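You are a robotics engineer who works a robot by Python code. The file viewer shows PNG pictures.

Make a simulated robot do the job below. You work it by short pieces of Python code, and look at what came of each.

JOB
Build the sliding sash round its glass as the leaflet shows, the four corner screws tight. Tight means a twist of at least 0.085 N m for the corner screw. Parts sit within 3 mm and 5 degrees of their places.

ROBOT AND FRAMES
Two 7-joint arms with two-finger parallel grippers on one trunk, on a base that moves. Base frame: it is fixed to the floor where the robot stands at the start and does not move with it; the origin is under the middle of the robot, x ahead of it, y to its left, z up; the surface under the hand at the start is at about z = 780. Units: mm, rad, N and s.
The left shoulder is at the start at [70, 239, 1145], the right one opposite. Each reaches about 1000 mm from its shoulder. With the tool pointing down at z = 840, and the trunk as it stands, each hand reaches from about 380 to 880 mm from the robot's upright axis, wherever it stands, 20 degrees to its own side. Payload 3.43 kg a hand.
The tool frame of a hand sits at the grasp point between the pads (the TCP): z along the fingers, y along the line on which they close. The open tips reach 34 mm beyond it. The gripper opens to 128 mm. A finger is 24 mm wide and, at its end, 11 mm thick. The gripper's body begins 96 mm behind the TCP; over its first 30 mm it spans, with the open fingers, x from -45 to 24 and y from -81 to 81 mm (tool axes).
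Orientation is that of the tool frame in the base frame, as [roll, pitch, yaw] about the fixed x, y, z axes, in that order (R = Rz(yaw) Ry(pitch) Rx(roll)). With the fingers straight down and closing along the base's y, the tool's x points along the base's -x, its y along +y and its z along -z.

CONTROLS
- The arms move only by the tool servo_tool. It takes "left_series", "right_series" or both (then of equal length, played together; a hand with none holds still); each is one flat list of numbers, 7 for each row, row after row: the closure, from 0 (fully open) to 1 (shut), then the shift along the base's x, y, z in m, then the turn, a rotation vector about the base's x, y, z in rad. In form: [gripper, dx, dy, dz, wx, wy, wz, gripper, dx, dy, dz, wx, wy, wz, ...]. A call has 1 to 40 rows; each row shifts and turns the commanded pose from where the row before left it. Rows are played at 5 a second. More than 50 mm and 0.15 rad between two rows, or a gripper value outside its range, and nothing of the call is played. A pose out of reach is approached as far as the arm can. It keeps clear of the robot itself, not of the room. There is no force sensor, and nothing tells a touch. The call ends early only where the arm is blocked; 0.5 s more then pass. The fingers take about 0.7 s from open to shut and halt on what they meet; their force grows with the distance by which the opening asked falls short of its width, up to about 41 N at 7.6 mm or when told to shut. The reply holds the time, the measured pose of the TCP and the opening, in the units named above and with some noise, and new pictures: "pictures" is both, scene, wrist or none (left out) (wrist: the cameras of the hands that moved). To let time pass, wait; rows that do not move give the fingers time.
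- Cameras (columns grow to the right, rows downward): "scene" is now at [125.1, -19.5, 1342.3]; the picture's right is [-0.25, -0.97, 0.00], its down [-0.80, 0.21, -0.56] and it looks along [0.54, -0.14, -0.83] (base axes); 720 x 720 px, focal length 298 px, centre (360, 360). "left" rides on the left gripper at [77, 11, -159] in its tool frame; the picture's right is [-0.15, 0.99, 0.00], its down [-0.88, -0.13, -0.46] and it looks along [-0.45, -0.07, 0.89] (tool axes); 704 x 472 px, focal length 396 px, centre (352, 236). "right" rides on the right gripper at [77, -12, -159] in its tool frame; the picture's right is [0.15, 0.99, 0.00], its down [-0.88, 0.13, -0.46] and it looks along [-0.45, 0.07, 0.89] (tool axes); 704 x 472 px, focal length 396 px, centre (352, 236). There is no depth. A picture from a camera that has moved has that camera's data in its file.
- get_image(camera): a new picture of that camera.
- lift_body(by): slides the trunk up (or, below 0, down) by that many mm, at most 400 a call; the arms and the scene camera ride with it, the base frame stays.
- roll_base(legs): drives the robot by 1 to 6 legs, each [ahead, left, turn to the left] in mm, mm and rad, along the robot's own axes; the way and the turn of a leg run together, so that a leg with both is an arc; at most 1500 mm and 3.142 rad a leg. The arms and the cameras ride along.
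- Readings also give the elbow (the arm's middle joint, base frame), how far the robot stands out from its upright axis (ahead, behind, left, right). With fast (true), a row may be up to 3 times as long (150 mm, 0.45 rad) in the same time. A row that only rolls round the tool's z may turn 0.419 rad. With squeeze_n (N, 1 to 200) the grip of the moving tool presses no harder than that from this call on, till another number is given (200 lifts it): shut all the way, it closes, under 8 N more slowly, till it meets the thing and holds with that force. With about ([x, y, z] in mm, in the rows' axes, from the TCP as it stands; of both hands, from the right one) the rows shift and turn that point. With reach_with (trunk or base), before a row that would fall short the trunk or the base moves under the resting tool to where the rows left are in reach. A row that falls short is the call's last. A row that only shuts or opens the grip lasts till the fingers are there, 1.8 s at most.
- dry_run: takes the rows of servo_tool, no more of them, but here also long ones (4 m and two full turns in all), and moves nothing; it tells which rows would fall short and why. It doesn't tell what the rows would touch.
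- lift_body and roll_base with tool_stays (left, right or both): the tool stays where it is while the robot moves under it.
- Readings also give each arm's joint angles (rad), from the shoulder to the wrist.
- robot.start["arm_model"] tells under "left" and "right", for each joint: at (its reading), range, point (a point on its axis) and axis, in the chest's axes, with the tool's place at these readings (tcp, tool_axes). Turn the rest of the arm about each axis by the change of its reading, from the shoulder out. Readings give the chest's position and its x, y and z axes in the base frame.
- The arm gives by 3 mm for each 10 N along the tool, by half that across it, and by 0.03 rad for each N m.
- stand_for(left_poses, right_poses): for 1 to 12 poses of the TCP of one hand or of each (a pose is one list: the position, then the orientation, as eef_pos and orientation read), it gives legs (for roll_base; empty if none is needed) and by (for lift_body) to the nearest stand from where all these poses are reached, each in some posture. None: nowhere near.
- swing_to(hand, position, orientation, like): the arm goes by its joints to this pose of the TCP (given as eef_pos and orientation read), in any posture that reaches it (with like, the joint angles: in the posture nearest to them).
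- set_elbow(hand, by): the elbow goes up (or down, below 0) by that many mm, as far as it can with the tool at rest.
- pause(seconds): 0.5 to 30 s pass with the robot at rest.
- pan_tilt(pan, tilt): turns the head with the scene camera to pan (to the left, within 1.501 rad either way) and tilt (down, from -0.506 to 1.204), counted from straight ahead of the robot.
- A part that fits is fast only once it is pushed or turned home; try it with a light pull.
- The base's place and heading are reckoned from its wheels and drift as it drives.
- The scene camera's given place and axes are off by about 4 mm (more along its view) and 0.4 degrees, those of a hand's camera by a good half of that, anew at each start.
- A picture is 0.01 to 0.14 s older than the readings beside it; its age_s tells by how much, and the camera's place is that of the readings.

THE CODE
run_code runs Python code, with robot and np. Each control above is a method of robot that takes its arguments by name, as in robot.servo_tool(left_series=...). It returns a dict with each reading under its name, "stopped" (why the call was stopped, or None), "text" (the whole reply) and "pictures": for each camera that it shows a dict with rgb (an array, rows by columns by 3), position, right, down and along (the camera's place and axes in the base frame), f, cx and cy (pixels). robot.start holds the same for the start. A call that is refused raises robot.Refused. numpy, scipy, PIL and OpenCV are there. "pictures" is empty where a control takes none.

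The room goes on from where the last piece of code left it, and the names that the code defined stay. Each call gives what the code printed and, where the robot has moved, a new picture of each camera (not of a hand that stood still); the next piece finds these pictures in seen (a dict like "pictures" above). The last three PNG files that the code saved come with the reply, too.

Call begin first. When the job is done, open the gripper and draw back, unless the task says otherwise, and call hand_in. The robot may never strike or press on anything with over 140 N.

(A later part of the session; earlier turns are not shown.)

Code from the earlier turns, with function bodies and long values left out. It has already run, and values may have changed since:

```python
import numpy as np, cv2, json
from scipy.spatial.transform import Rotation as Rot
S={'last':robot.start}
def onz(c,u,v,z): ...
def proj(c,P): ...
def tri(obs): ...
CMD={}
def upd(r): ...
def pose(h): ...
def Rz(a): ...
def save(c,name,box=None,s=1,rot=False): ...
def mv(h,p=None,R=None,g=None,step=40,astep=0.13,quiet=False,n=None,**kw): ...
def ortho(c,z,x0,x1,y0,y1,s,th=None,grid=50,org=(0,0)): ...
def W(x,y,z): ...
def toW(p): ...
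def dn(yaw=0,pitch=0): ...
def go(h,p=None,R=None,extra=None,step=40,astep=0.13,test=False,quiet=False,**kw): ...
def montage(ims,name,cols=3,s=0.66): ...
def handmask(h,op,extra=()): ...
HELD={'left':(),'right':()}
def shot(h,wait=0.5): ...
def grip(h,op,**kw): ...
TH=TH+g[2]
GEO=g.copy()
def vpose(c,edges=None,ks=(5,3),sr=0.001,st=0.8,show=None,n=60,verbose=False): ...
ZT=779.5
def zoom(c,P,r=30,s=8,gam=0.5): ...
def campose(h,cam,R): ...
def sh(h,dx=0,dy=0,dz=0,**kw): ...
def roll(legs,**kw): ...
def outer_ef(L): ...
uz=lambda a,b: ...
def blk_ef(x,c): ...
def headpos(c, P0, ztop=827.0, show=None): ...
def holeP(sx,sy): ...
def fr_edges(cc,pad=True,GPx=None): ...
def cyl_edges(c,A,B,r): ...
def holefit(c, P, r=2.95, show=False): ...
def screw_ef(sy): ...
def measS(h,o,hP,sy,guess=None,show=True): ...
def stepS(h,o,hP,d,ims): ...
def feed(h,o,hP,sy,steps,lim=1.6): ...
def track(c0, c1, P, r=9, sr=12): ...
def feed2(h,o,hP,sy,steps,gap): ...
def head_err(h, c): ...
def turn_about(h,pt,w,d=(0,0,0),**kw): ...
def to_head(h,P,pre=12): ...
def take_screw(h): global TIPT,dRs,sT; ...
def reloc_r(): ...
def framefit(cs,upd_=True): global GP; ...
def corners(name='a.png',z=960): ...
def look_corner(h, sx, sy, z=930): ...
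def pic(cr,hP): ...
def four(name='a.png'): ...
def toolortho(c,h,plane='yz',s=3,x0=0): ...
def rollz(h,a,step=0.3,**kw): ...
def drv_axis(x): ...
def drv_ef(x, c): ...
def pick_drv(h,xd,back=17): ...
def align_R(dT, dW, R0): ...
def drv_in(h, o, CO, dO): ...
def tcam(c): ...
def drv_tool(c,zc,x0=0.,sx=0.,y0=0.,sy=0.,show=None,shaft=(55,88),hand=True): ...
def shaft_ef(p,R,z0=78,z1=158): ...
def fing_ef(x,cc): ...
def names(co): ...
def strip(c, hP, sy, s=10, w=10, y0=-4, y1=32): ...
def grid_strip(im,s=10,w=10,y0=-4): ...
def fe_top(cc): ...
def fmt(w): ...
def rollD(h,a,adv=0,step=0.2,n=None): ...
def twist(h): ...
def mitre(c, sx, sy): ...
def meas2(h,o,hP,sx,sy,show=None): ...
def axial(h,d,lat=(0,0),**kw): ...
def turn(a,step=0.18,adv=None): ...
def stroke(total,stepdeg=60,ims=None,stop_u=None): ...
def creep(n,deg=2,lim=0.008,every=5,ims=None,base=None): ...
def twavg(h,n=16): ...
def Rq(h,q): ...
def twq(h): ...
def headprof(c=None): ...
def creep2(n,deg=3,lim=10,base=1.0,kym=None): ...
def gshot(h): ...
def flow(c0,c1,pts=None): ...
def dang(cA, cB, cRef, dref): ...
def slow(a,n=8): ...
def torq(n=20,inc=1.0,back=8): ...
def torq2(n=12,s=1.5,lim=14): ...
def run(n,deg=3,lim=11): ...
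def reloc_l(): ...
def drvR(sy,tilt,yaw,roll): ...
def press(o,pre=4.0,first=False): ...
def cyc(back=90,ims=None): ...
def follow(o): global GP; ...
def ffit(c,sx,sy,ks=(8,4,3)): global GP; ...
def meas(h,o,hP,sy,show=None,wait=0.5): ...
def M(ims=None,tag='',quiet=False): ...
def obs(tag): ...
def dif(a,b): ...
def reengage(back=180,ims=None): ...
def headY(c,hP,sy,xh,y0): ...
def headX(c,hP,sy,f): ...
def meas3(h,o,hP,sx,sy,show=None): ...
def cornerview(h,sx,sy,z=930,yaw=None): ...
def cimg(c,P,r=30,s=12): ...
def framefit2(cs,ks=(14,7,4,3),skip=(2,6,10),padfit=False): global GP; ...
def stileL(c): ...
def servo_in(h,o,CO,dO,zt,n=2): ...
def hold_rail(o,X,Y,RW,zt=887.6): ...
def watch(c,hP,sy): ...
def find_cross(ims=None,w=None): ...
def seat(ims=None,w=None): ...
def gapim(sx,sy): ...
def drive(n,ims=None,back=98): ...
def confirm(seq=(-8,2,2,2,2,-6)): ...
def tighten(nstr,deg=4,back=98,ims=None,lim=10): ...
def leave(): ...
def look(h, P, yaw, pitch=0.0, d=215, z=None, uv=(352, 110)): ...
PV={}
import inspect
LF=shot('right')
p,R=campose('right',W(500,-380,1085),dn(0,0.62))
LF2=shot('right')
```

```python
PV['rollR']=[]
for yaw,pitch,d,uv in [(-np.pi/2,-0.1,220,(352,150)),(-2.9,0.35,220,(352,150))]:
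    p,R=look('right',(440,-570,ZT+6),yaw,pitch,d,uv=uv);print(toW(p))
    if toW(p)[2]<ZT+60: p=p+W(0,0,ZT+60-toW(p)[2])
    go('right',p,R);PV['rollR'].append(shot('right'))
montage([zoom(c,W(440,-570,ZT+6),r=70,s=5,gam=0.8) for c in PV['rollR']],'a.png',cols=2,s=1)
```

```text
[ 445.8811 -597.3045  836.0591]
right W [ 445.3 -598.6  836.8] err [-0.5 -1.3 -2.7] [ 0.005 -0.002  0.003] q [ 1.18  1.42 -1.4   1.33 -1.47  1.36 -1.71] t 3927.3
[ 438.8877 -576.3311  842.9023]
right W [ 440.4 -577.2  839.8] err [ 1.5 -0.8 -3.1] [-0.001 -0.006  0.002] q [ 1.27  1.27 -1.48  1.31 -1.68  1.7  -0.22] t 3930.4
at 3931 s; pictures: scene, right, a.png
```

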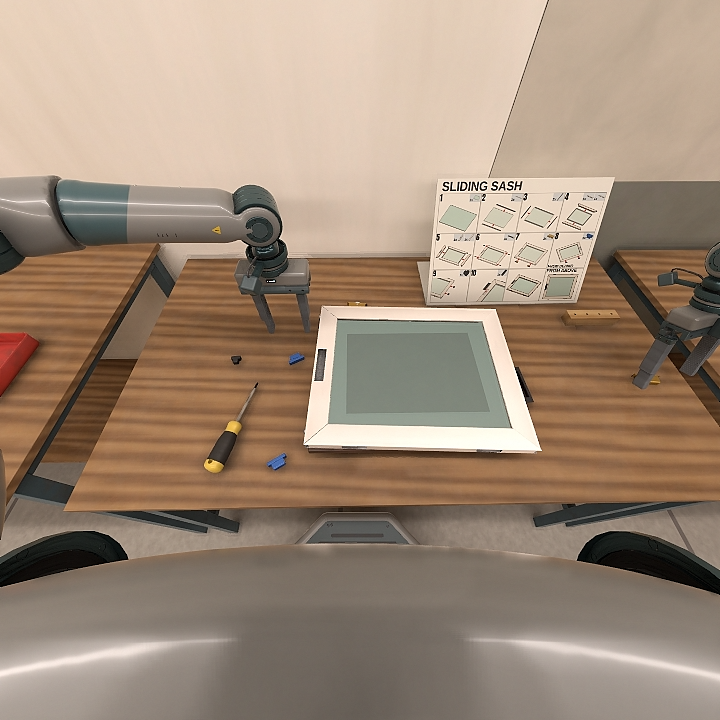

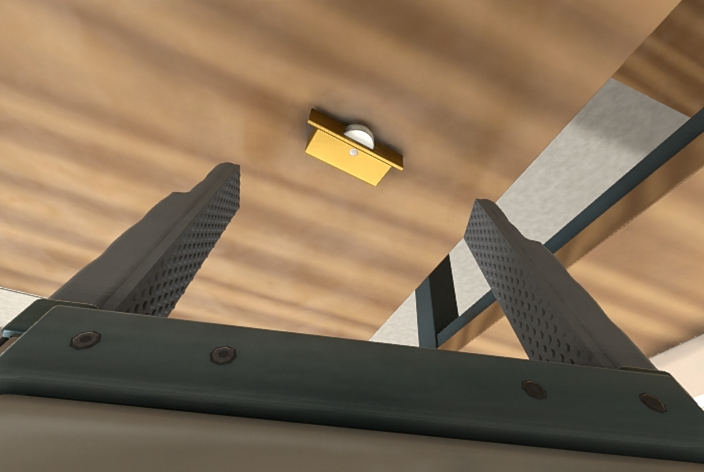

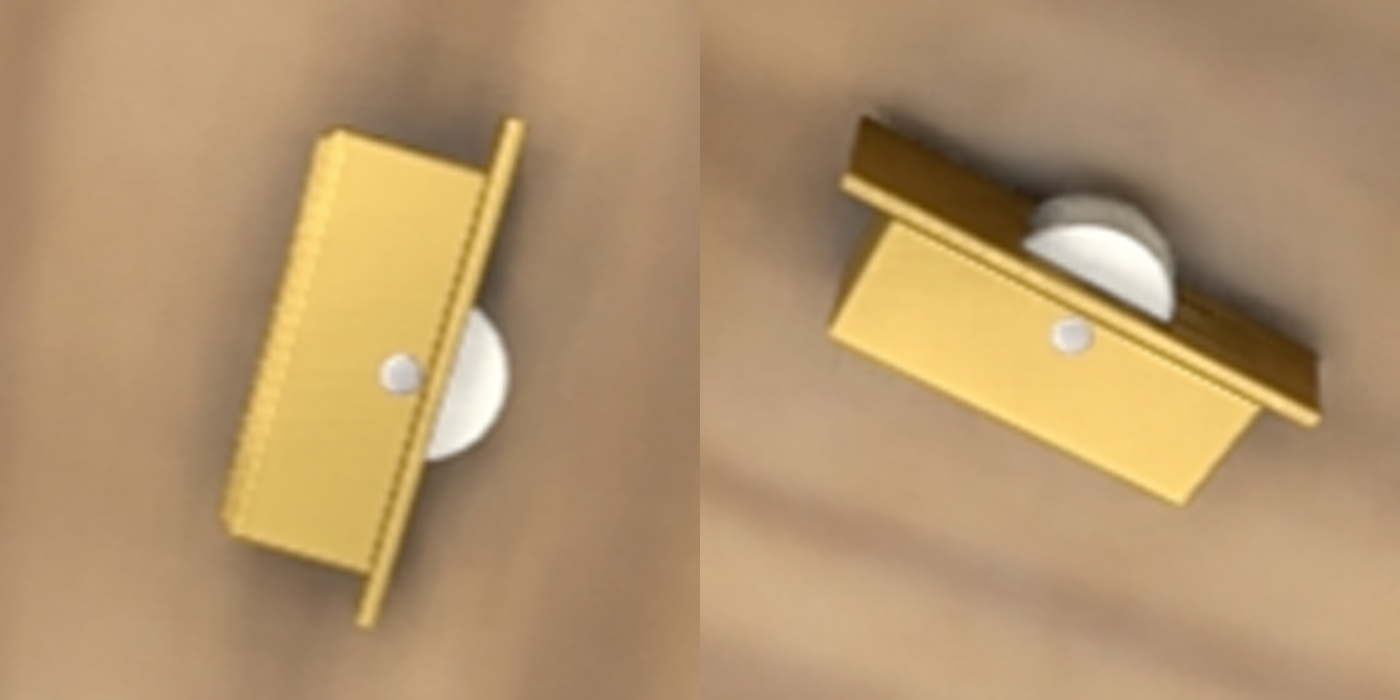

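```python
def unz(c,P,u,v,r=70,s=5):
    q=proj(c,P);return (c,q[0]-r+u/s,q[1]-r+v/s)
P0=W(440,-570,ZT+6);c0,c1=PV['rollR']
pts={'flA':((515,120),(145,181)),'flB':((366,628),(618,419)),'bA':((340,128),(133,330)),'bB':((235,533),(485,503)),'rA':((485,175),(193,222)),'rB':((369,573),(557,408)),'pin':((400,373),(372,336))}
Q={}
for k,(a,b) in pts.items():
    P,res=tri([unz(c0,P0,*a),unz(c1,P0,*b)]);Q[k]=toW(P);print(k,Q[k].round(1),res)
print('flange',np.linalg.norm(Q['flA']-Q['flB']),'body',np.linalg.norm(Q['bA']-Q['bB']),np.linalg.norm(Q['rA']-Q['rB']),'depth',np.linalg.norm(Q['bA']-Q['rA']))
for u,v in [(165,117),(618,355)]:
    print(toW(onz(*unz(c1,P0,u,v),ZT)))
save(ortho(c0,ZT+13,410,470,-610,-530,14,grid=10),'a.png')
```

```text
flA [ 453.1 -543.5  789.6] [[0.1, -0.7], [0.6, 0.2]]
flB [ 446.2 -599.3  789.6] [[0.0, -0.6], [0.6, 0.2]]
bA [ 435.4 -547.3  789.1] [[-0.0, 0.0], [-0.0, -0.0]]
bB [ 430.3 -590.7  790.3] [[0.0, -0.3], [0.3, 0.1]]
rA [ 450.9 -549.3  790. ] [[0.1, -0.6], [0.6, 0.2]]
rB [ 445.5 -592.5  790.5] [[0.0, -0.9], [0.9, 0.4]]
pin [ 445.5 -570.8  789.8] [[0.0, -0.4], [0.4, 0.1]]
flange 56.212059523076206 body 43.66518073504338 43.58740900492402 depth 15.640048741354173
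[ 454.6756 -543.4918  779.5   ]
[ 447.4821 -598.7406  779.5   ]
at 3931 s; pictures: a.png
```

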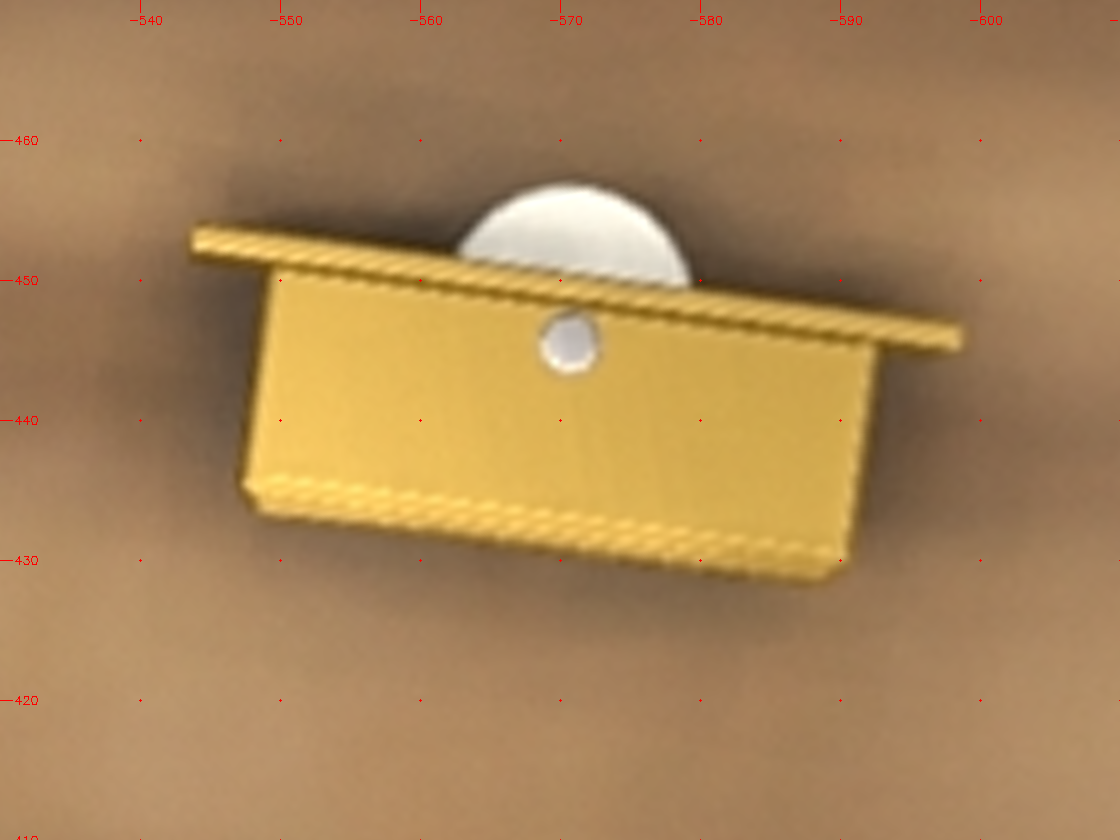

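```python
print(GEO)
def wire(boxes):
    E=[]
    for (u0,u1,hv,hz) in boxes:
        C=[np.array([u,v,z]) for u in (u0,u1) for v in (-hv,hv) for z in (-hz,hz)]
        for i in range(8):
            for b in (1,2,4):
                if not i&b: E.append((C[i],C[i|b]))
    return E
PART={'roller':[(-2,0,28,5.5),(0,18,22,5.25)]}
def overlay(c,P,items,r=60,s=7,gam=0.8):
    # items: list of (edges in base coords, colour)
    q0=proj(c,P);im=zoom(c,P,r=r,s=s,gam=gam).copy()
    for E,col in items:
        for A,B in E:
            a=(proj(c,A)-q0+r)*s;b=(proj(c,B)-q0+r)*s
            cv2.line(im,(int(a[0]*16),int(a[1]*16)),(int(b[0]*16),int(b[1]*16)),col,1,cv2.LINE_AA,4)
    return im
def placed(name,p,R): return [(p+R@A,p+R@B) for A,B in wire(PART[name])]
def Wpose(x,y,z,yaw): return W(x,y,z),Rz(TH+yaw)
def settle(h,p,R,n=2,gain=0.8,tol=0.5):
    for i in range(n):
        pm,Rr=pose(h);e=pm-p;ea=Rot.from_matrix(Rr@R.T).as_rotvec()
        if np.abs(e).max()<tol and np.abs(ea).max()<0.005: break
        mv(h,CMD[h][0]-gain*e,Rot.from_rotvec(-gain*ea).as_matrix()@CMD[h][1],quiet=True);upd(robot.pause(seconds=0.5))
    pm,Rr=pose(h);print(h,'W',toW(pm).round(1),'err',toW(pm-p).round(1),toW(Rot.from_matrix(Rr@R.T).as_rotvec()).round(3))
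RP=[450.65-2*np.cos(-.123),-571.4-0.12+0.25,ZT+5.5,-0.123+np.pi]
def graspT(pp,back,ztip=1.5):
    u=np.array([np.cos(pp[3]),np.sin(pp[3])]);xy=np.array(pp[:2])-back*u
    return W(xy[0],xy[1],ZT+34.7+ztip)
grip('right',72)
Rg=dn(RP[3]-2*np.pi);pg=graspT(RP,6)
go('right',pg+W(0,0,25),Rg);settle('right',pg+W(0,0,22),Rg)
c=shot('right');p,R=Wpose(*RP)
save(overlay(c,p,[(placed('roller',p,R),(255,0,0))],r=90,s=6),'a.png')
```

```text
[438.5769 -14.3664   0.0057 850.5735 138.5483 178.5291   3.7457 847.2456  98.9511 138.8784 839.4592 167.7733 207.7226   0.0673  -0.0083  -0.0387]
right W [ 455.2 -571.8  839.5] err [ 0.6  0.2 -1.2] [-0.003 -0.004  0.   ] q [ 1.2   1.42 -1.41  1.48 -1.61  1.35  0.17] t 3932.8
right W [ 454.4 -572.4  837.4] err [-0.2 -0.4 -0.3] [-0.001 -0.003  0.001]
at 3934 s; pictures: scene, right, a.png
```

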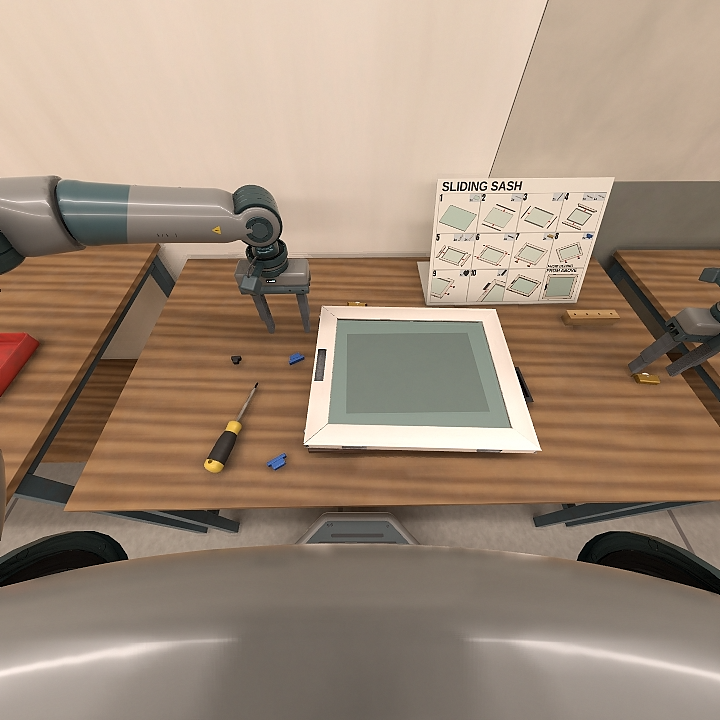

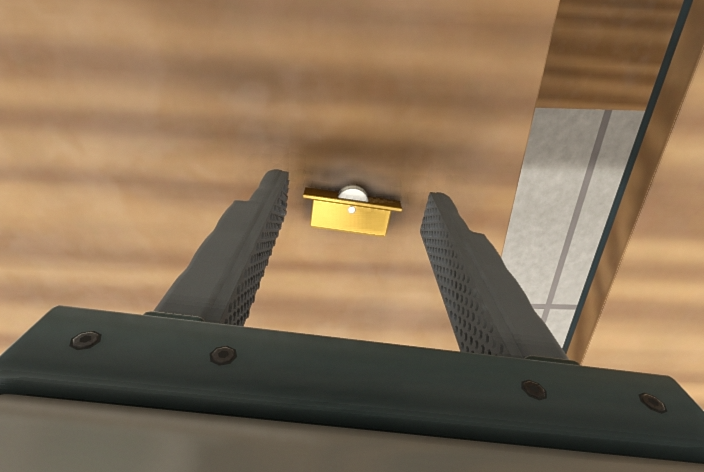

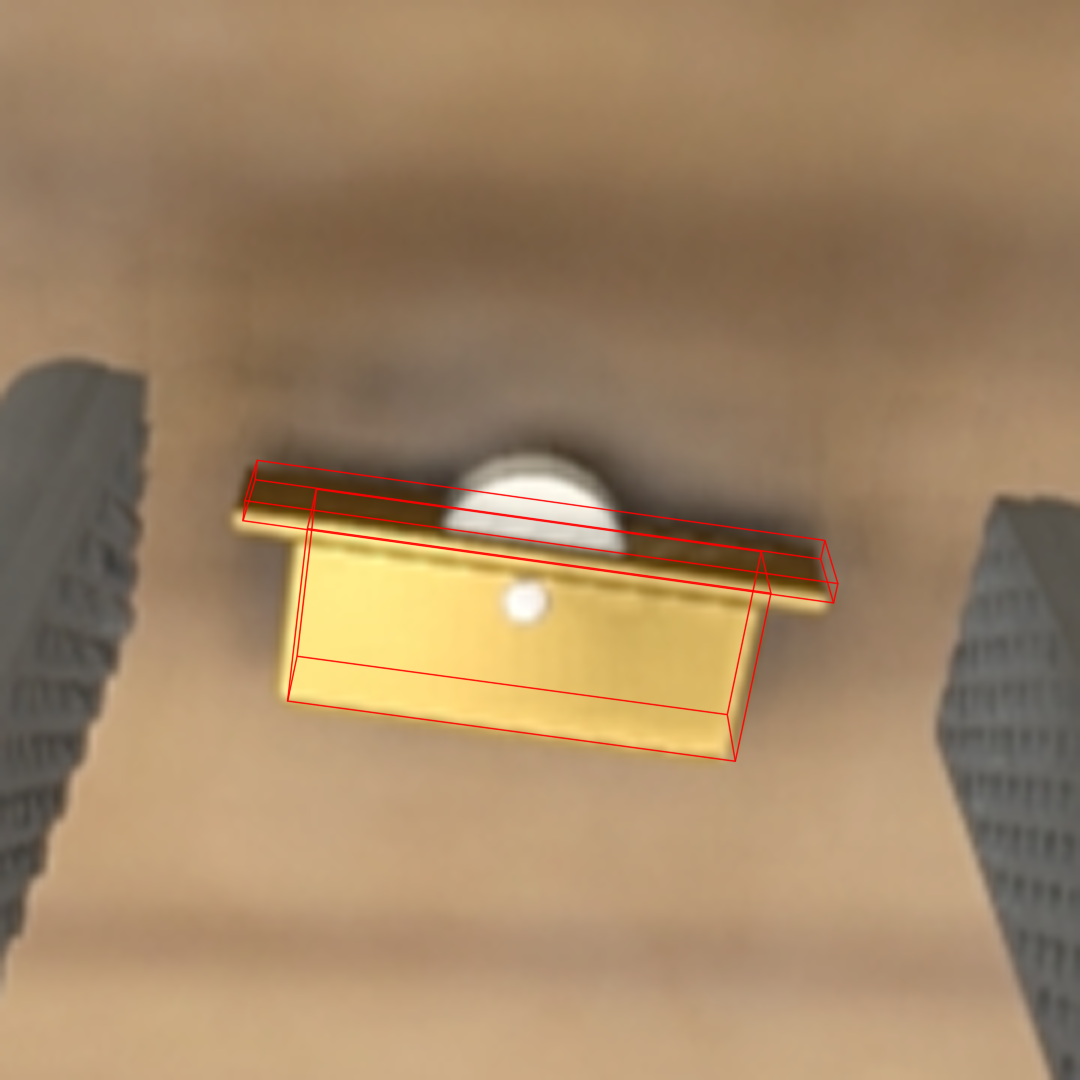

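```python
RP[0]-=0.8;RP[1]+=0.7
pg=graspT(RP,6)
def descend(h,pg,Rg,last=4):
    pm,_=pose(h);mv(h,CMD[h][0]+(pg+W(0,0,last)-pm),step=10,quiet=True);upd(robot.pause(seconds=0.5))
    settle(h,pg+W(0,0,last),Rg,n=1)
    pm,_=pose(h);d=pg-pm;d[:2]*=0.5;mv(h,CMD[h][0]+d,step=3,quiet=True);upd(robot.pause(seconds=0.5))
    pm,Rr=pose(h);print(h,'down',toW(pm).round(1),'err',toW(pm-pg).round(1),toW(Rot.from_matrix(Rr@Rg.T).as_rotvec()).round(3))
descend('right',pg,Rg)
ca=shot('right',0)
print(grip('right',0,squeeze_n=30));upd(robot.pause(seconds=0.8));print(S['last']['right_opening'],toW(pose('right')[0]))
cb=shot('right',0);PK={'right':pose('right')}
sh('right',0,0,25,step=12);cc=shot('right')
montage([zoom(c,(352,215),r=80,s=4,gam=0.8) for c in (ca,cb,cc)],'a.png',cols=3,s=0.8)
```

```text
right W [ 454.5 -570.1  819.5] err [ 0.7  1.2 -0.2] [ 0.    -0.002  0.002]
right down [ 454.  -571.4  816. ] err [ 0.2 -0.1  0.3] [ 0.    -0.002  0.002]
54.8
54.8 [ 453.4259 -570.7455  816.3   ]
right at [ 317.4 -656.7  841.2] err [-0.6 -0.5 -2.2] [-0.    -0.006  0.004] open 54.8 t 3941.0
at 3941 s; pictures: scene, right, a.png
```

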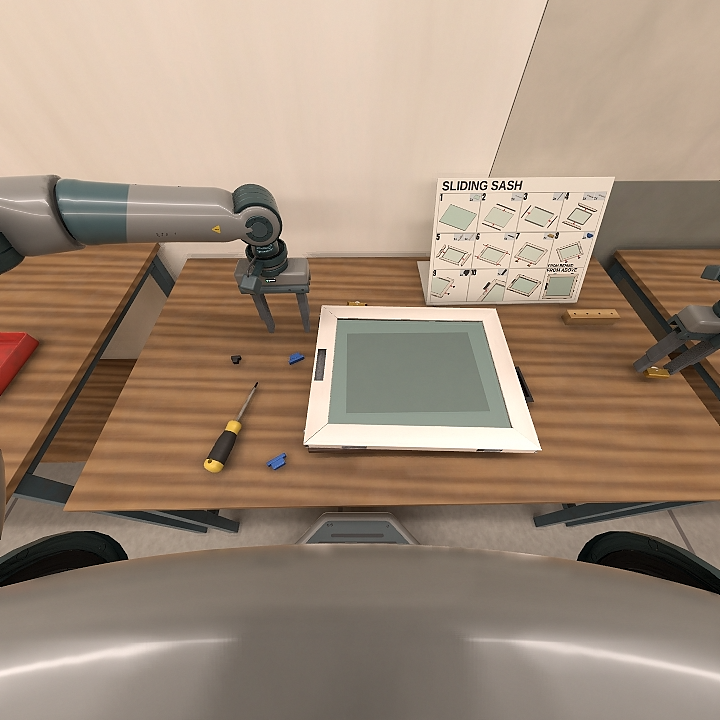

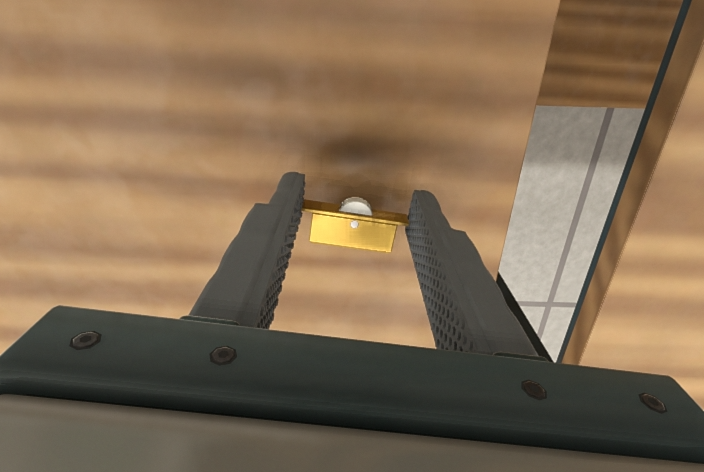

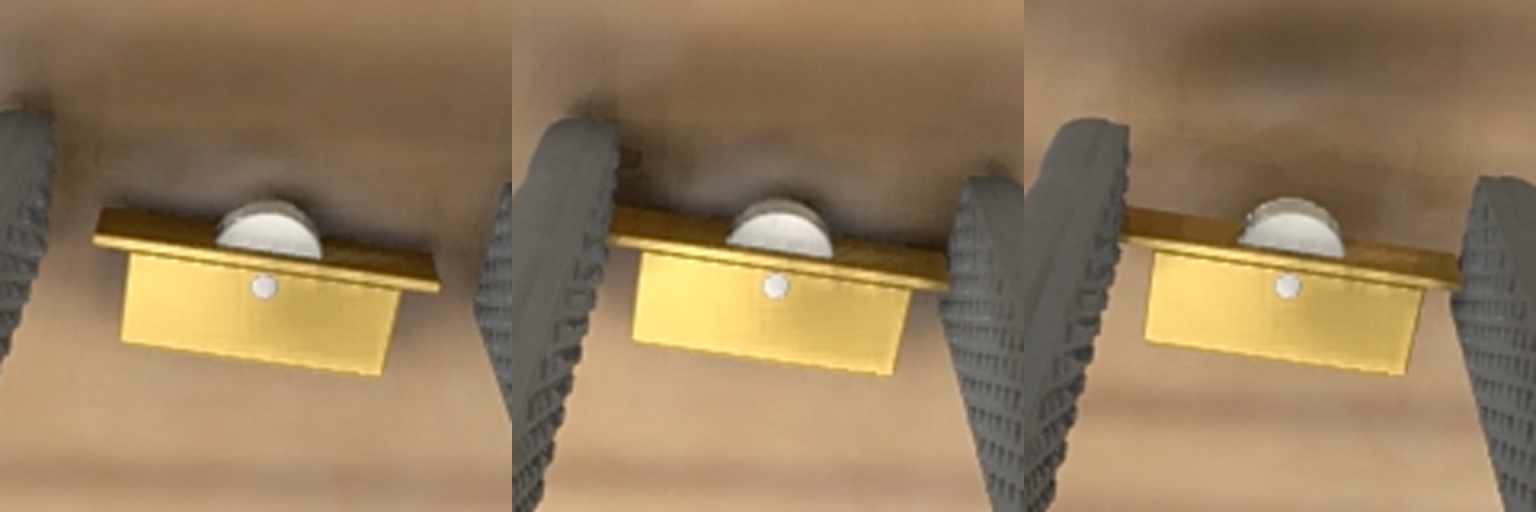

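```python
IH={'right':cc}
sh('right',0,0,110,quiet=True)
go('right',W(430,-430,960),dn(-1.2),extra=0)
grip('left',72)
sh('left',0,0,60,quiet=True)
go('left',W(695,100,930),dn(np.pi),extra=None)
c=shot('left');save(ortho(c,ZT+11,620,760,0,200,6,grid=10),'a.png')
```

```text
right W [ 430.8 -430.6  957.7] err [ 0.8 -0.6 -2.3] [0.005 0.001 0.003] q [ 1.2   1.44 -1.13  1.94 -1.58  1.66 -1.47] t 3946.2
left W [695.9 103.2 930.6] err [0.9 3.2 0.6] [0.011 0.006 0.007] q [ 1.67  0.12 -1.79  1.09 -1.39  1.44  0.97] t 3953.6
at 3954 s; pictures: scene, right, left, a.png
```

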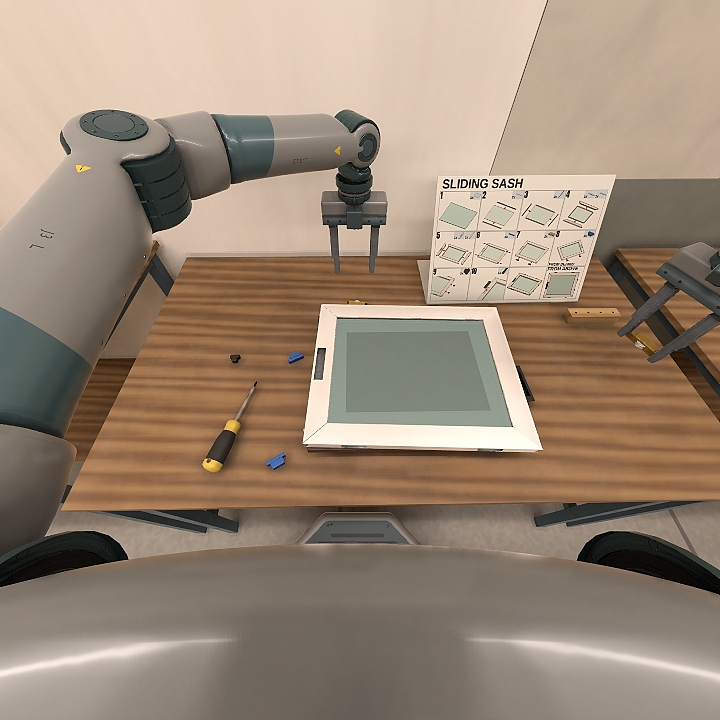

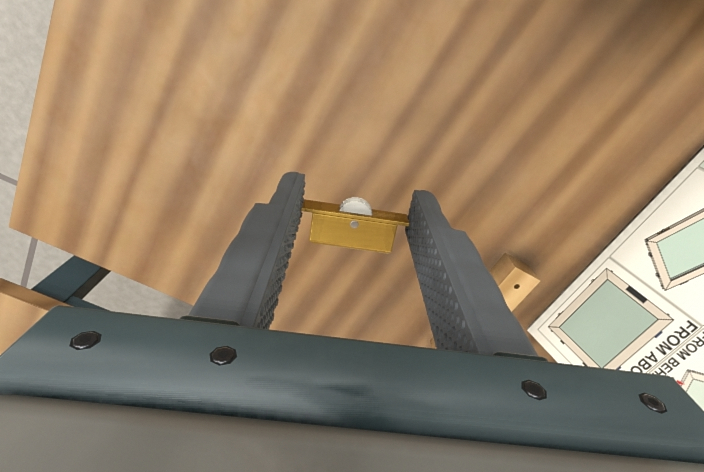

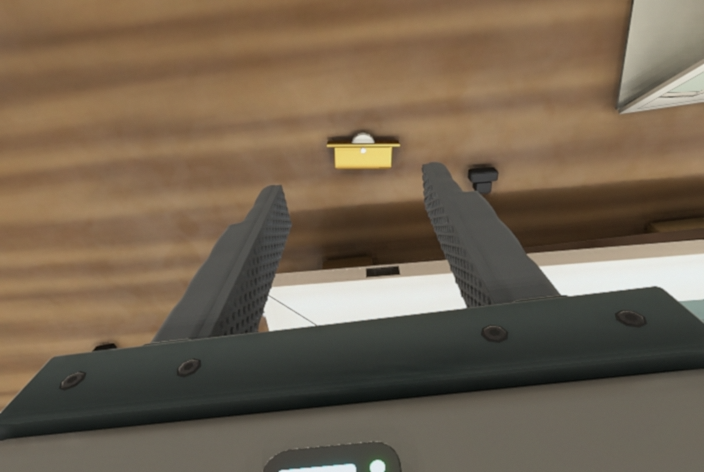

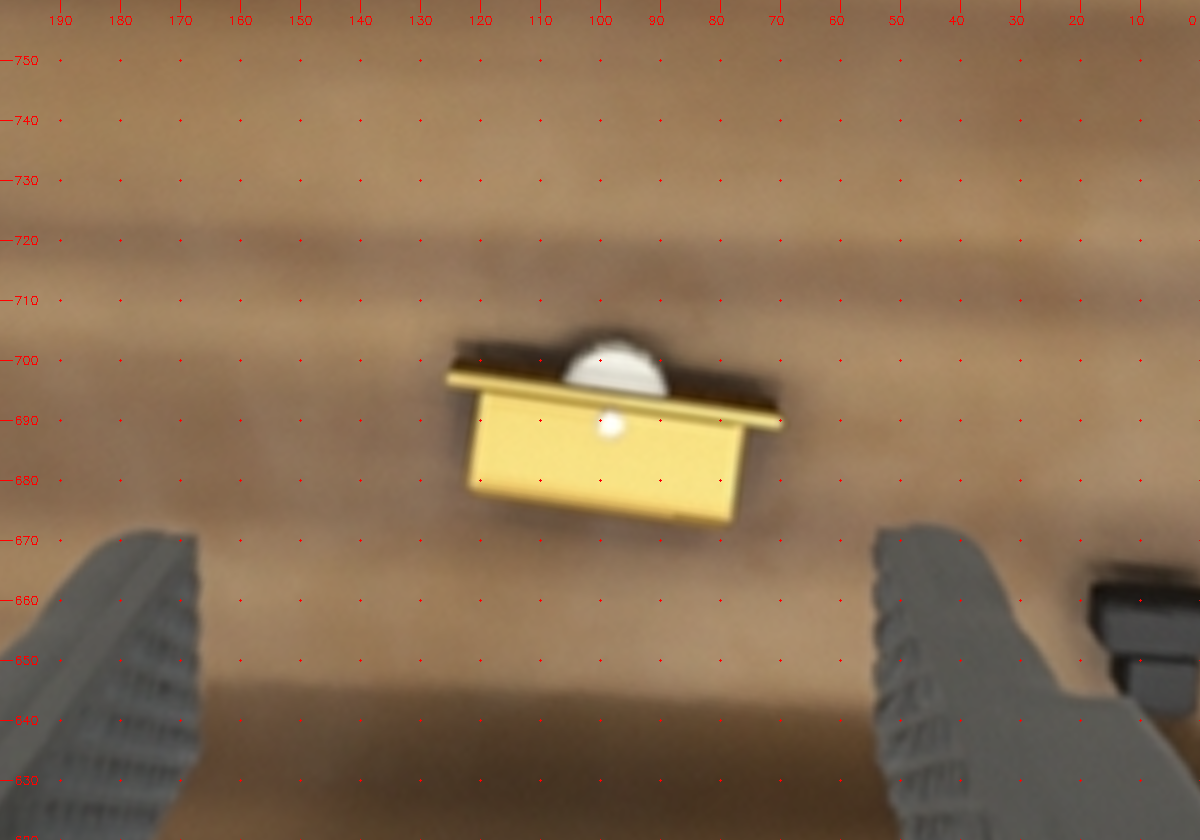

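```python
LP=[692.06,97.74,ZT+5.5,-0.137+np.pi]
Rg=dn(LP[3]);pg=graspT(LP,6)
go('left',pg+W(0,0,25),Rg,extra=0);settle('left',pg+W(0,0,22),Rg)
c=shot('left');p,R=Wpose(*LP)
save(overlay(c,p,[(placed('roller',p,R),(255,0,0))],r=90,s=6),'a.png')
```

```text
left W [699.  100.  841.6] err [1.  3.1 0.9] [0.01  0.003 0.005] q [ 1.54  0.09 -1.83  1.02 -1.46  1.34  0.81] t 3955.9
left W [699.5  98.3 837.8] err [1.5 1.4 0.1] [ 0.    -0.001 -0.006]
at 3959 s; pictures: scene, left, a.png
```

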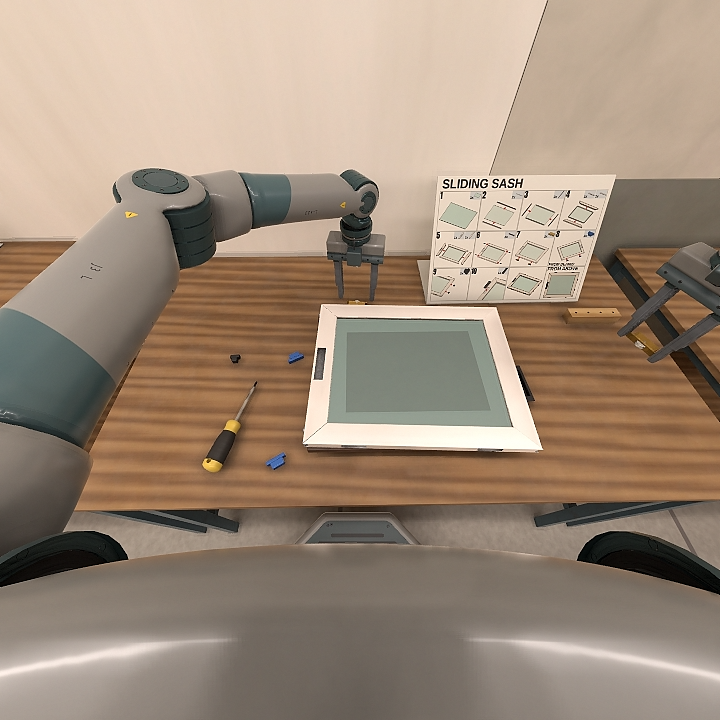

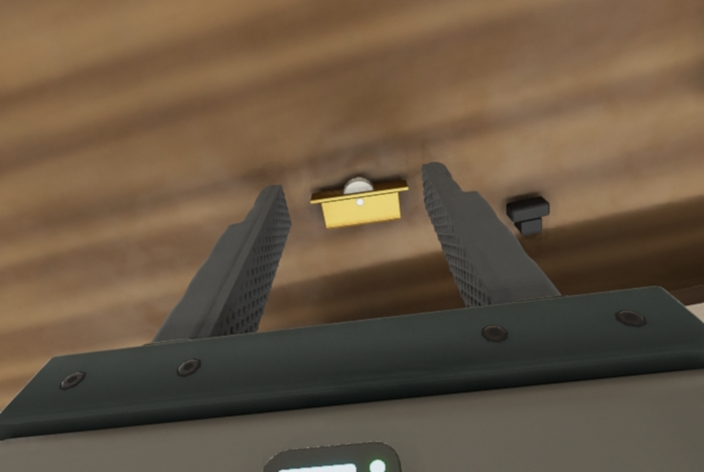

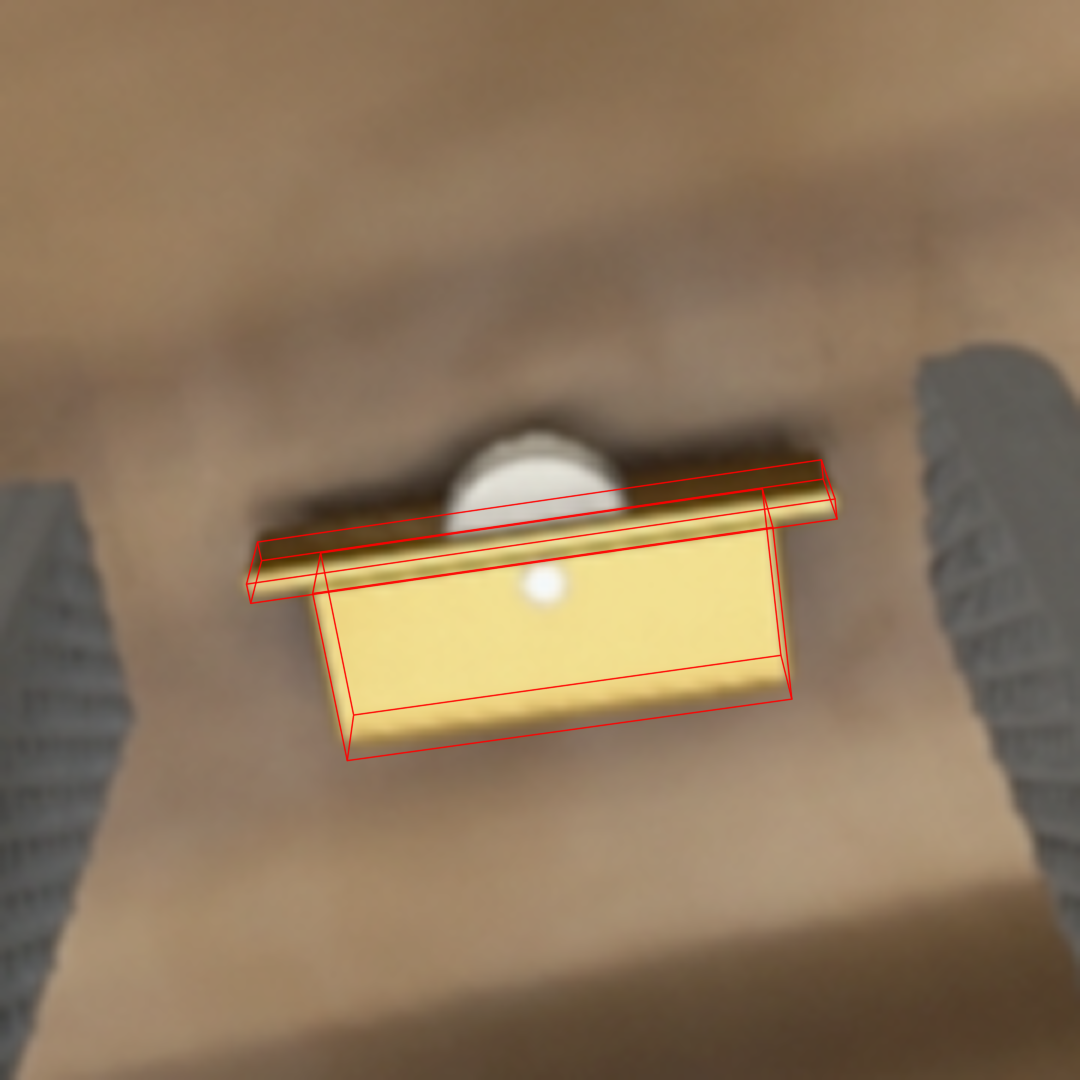

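```python
LP[0]+=0.5;pg=graspT(LP,6)
descend('left',pg,Rg)
ca=shot('left',0)
print(grip('left',0,squeeze_n=30));upd(robot.pause(seconds=0.8));print(S['last']['left_opening'],toW(pose('left')[0]))
cb=shot('left',0);PK['left']=pose('left')
sh('left',0,0,25,step=12);cc=shot('left');IH['left']=cc
montage([zoom(c,(352,215),r=80,s=4,gam=0.8) for c in (ca,cb,cc)],'a.png',cols=3,s=0.8)
```

```text
left W [698.4  97.  819.5] err [-0.1  0.  -0.2] [-0.003  0.001  0.003]
left down [698.2  98.  815.7] err [-0.3  1.1  0. ] [-0.003  0.001  0.003]
55.2
55.2 [698.33    98.3638 816.8   ]
left at [702.9 -57.4 840.4] err [ 0.8  3.3 -1. ] [0.009 0.005 0.004] open 55.2 t 3965.7
at 3966 s; pictures: scene, left, a.png
```

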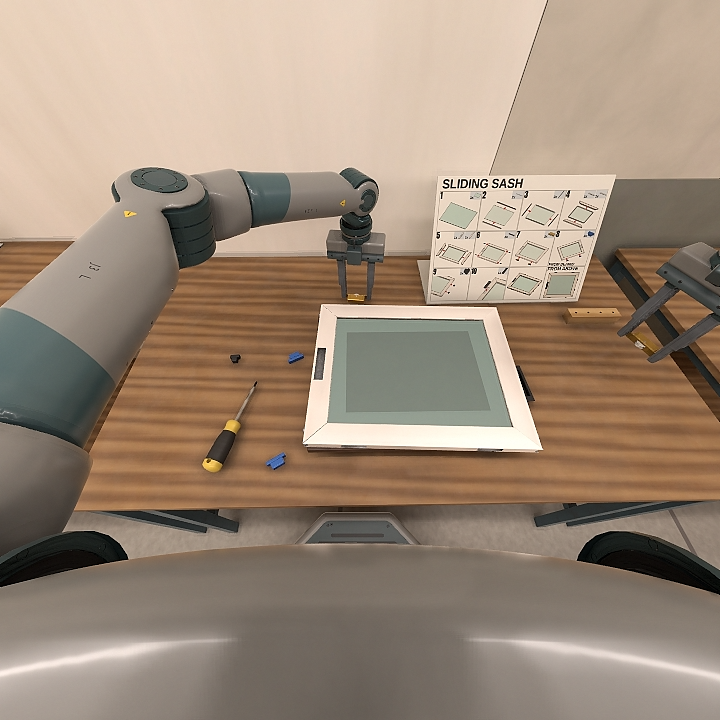

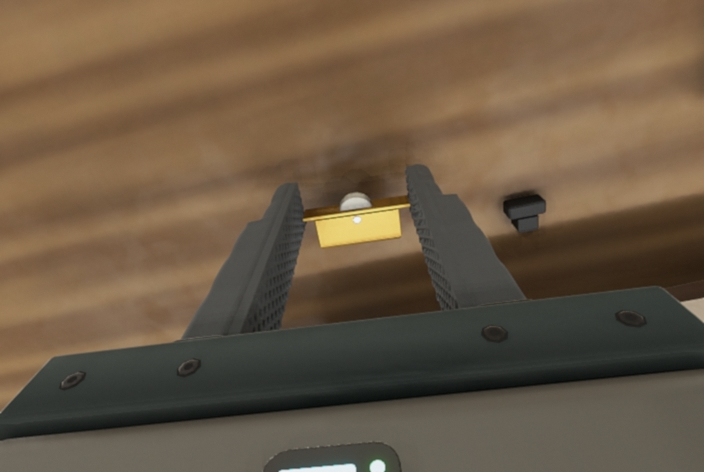

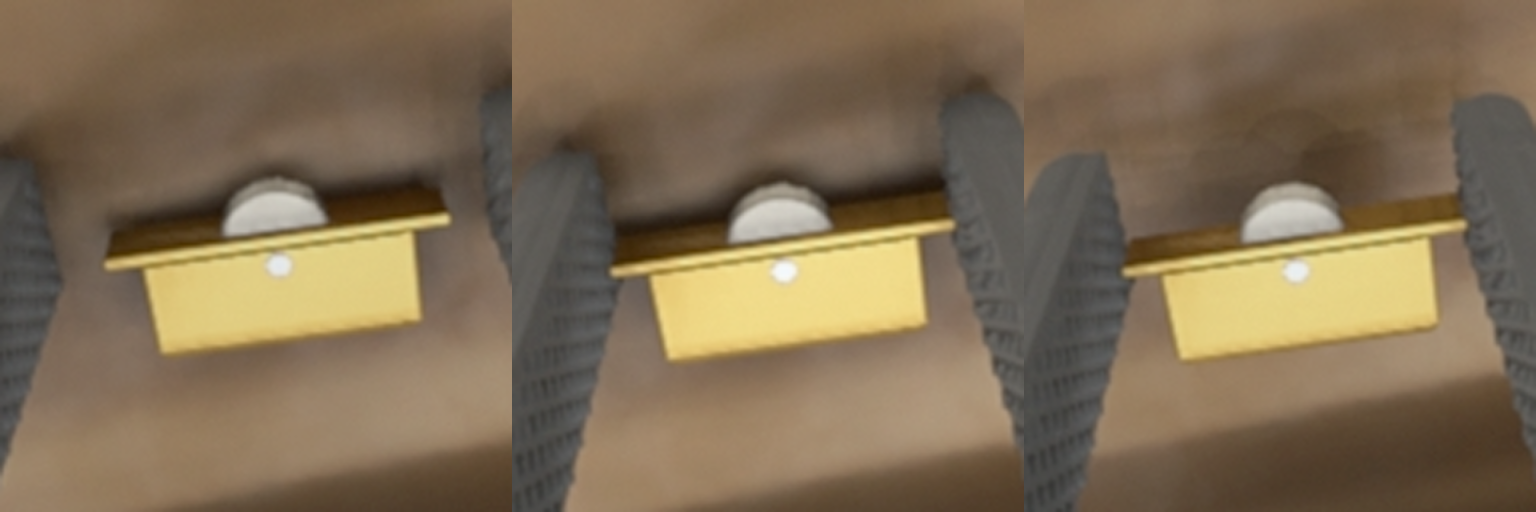

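```python
sh('left',0,0,115,quiet=True)
go('left',W(520,300,960),dn(0.0),extra=None)
go('right',W(480,-200,960),dn(-0.0),extra=0)
r=roll([[-140,-124,0]]);print(r['stopped'])
for h in ('left','right'): print(h,toW(pose(h)[0]).round(1),r[h+'_opening'],np.round(r[h+'_joint angles'],2),toW(r[h+'_elbow']).round())
print(r['chest position'])
```

```text
left W [519.8 302.7 960.6] err [-0.2  2.7  0.6] [-0.003 -0.001  0.001] q [ 1.73  0.77 -1.7   2.01 -1.48  1.49 -1.88] t 3972.6
right W [ 481.1 -202.1  957.6] err [ 1.1 -2.1 -2.4] [0.002 0.006 0.004] q [ 1.31  0.97 -1.16  2.09 -1.6   1.81 -2.07] t 3975.3
base [-171.8   -5.3    0. ] -0.241
None
left [376.8 184.  961.7] 55.2 [ 1.73  0.77 -1.7   2.02 -1.48  1.49 -1.88] [ 237.  496. 1220.]
right [ 336.7 -319.7  957.6] 54.8 [ 1.31  0.97 -1.16  2.1  -1.6   1.81 -2.07] [ 148. -592. 1117.]
[-165.6, 27.0, 1171.7]
at 3977 s; pictures: scene, right, left
```

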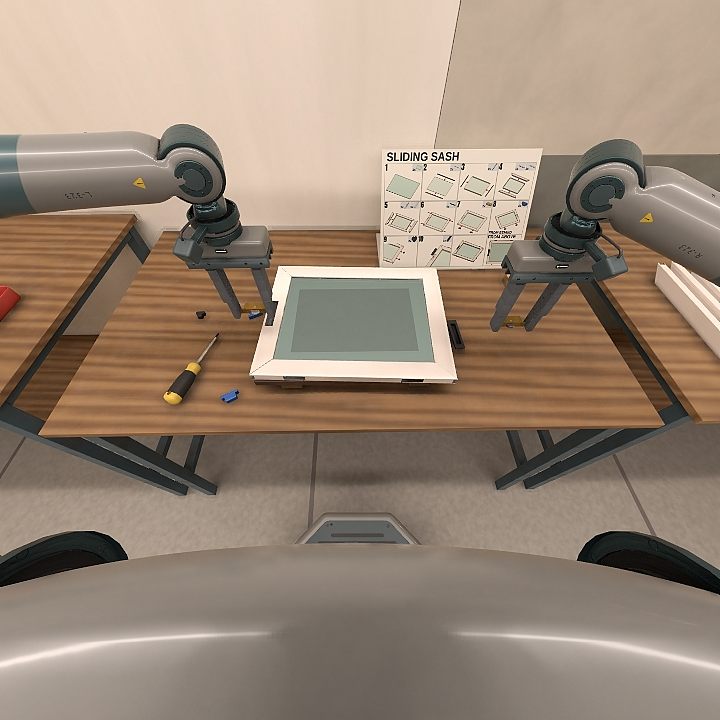

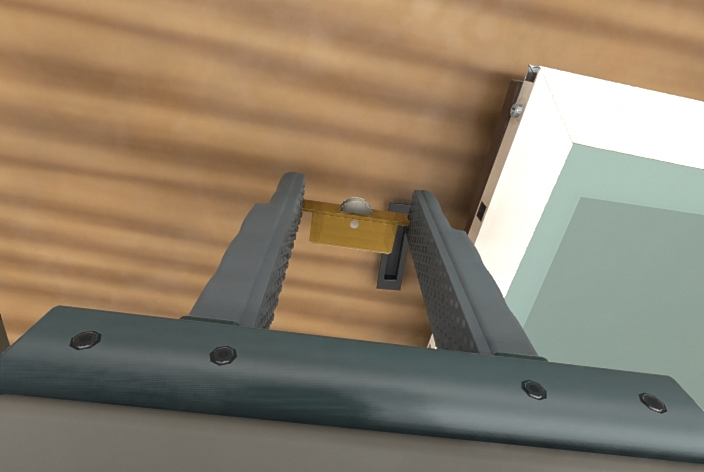

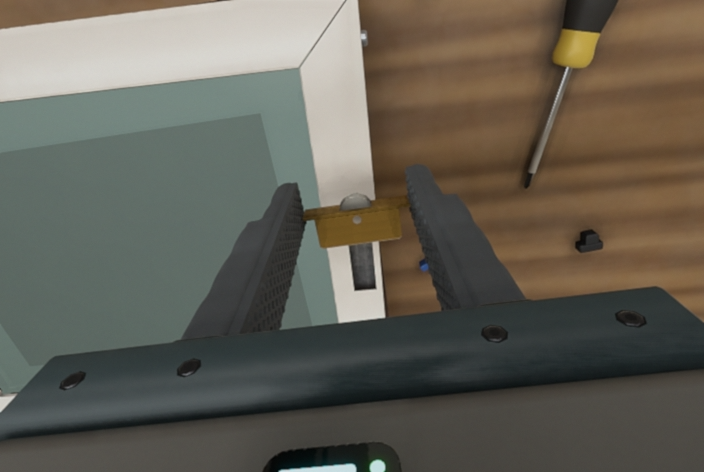

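```python
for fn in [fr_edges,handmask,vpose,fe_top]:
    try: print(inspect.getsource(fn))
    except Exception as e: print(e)
print(HELD)
go('left',W(400,120,970),dn(0,0.0),extra=0,quiet=True);go('right',W(400,-150,970),dn(0,0.0),extra=0,quiet=True)
cs=[shot('left'),shot('right',0)]
go('left',W(285,110,925),dn(0,0.45),extra=0);go('right',W(285,-140,925),dn(0,0.45),extra=0)
cs+=[shot('left'),shot('right',0)]
montage(cs,'a.png',cols=2,s=1)
```

```text
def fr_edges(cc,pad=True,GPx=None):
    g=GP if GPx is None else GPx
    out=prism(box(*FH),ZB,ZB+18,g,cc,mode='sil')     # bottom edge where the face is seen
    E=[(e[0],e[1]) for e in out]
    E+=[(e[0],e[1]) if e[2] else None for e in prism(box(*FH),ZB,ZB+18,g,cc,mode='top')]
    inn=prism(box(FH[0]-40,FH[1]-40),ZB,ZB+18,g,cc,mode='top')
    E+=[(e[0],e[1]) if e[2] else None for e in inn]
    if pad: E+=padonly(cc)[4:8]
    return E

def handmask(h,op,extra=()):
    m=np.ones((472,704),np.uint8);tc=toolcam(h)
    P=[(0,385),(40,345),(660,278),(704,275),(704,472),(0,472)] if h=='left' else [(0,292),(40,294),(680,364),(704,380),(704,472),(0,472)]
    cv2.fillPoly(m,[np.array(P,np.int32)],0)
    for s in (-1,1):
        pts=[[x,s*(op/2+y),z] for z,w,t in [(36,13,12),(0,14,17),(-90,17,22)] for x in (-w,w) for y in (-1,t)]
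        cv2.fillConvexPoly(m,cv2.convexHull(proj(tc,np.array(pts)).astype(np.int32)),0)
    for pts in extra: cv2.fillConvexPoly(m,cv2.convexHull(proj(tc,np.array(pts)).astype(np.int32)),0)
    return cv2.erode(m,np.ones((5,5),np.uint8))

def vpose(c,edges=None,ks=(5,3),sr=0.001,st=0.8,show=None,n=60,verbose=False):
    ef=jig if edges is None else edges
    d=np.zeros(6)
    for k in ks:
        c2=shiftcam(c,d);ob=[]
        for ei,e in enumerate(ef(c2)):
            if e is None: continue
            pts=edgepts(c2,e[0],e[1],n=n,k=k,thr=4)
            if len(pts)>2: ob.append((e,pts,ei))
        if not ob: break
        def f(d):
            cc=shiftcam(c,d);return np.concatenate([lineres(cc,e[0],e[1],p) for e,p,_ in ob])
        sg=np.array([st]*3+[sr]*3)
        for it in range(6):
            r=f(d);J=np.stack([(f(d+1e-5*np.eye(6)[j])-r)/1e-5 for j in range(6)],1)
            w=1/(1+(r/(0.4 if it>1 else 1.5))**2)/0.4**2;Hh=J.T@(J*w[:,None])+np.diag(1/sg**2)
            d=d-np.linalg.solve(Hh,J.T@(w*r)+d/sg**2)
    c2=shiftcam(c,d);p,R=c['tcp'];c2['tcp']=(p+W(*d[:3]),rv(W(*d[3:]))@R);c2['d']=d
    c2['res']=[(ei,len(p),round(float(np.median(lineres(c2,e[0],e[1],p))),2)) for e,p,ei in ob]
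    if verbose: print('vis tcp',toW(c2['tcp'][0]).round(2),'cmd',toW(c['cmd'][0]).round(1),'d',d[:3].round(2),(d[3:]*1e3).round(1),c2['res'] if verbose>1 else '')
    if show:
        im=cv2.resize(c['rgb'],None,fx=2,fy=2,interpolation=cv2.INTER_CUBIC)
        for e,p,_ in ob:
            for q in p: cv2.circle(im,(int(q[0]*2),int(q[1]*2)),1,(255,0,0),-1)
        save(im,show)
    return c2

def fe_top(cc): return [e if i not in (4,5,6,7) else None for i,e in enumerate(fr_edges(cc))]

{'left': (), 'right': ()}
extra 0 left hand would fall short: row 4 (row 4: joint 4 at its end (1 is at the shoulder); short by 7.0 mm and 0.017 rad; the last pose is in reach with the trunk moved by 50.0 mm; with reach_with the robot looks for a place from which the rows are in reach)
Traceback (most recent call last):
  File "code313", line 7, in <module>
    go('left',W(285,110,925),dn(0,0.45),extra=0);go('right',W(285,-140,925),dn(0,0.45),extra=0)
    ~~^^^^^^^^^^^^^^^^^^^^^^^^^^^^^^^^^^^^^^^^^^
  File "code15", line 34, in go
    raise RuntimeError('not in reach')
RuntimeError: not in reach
at 3981 s; pictures: scene, right, left
```

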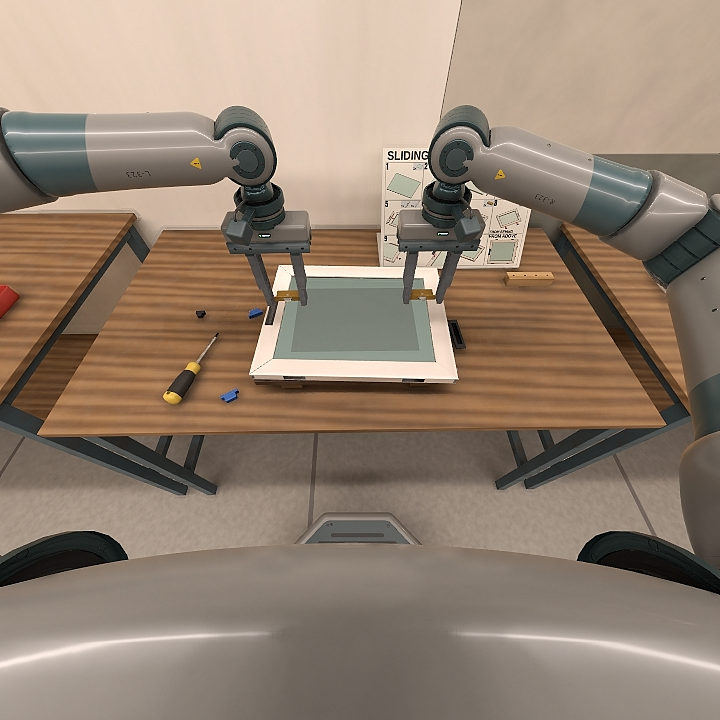

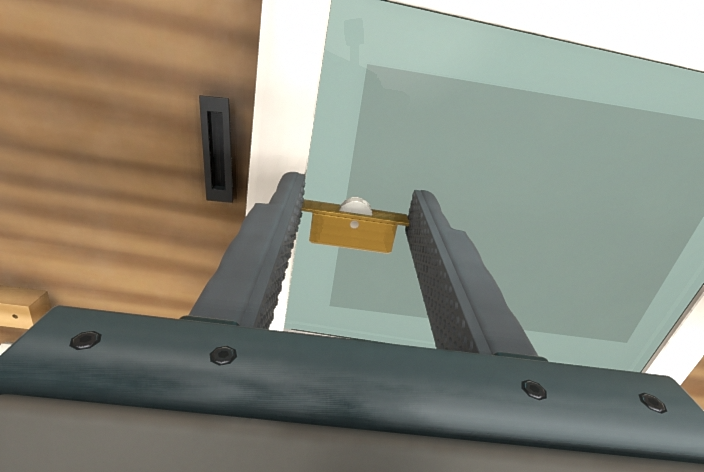

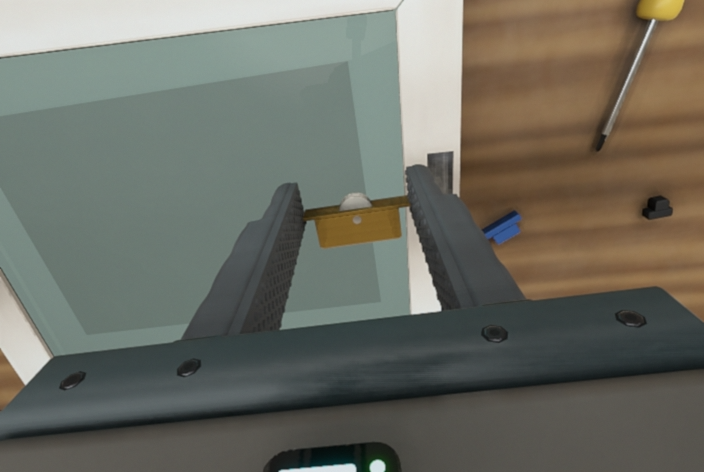

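```python
r=roll([[-70,0,0]])
for h in ('left','right'): HELD[h]=([[x,y,z] for x in (-27,6) for y in (-30,30) for z in (22,37)],)
go('left',W(360,110,970),dn(0,0.0),extra=0,quiet=True);go('right',W(360,-150,970),dn(0,0.0),extra=0,quiet=True)
cs=[shot('left'),shot('right',0)]
go('left',W(305,105,925),dn(0,0.45),extra=0);go('right',W(305,-140,925),dn(0,0.45),extra=0)
cs+=[shot('left'),shot('right',0)]
montage(cs,'a.png',cols=2,s=1)
```

```text
base [-240.4   -5.8    0. ] -0.238
left W [305.5 104.6 925.8] err [ 0.5 -0.4  0.8] [-0.     0.001 -0.001] q [ 1.66  0.59 -1.78  2.28 -2.07  1.48 -1.37] t 3986.7
right W [ 304.6 -139.4  924.1] err [-0.4  0.6 -0.9] [-0.002  0.001  0.002] q [ 1.44  0.62 -1.52  2.27 -2.12  1.65 -1.54] t 3988.0
at 3989 s; pictures: scene, right, left, a.png
```

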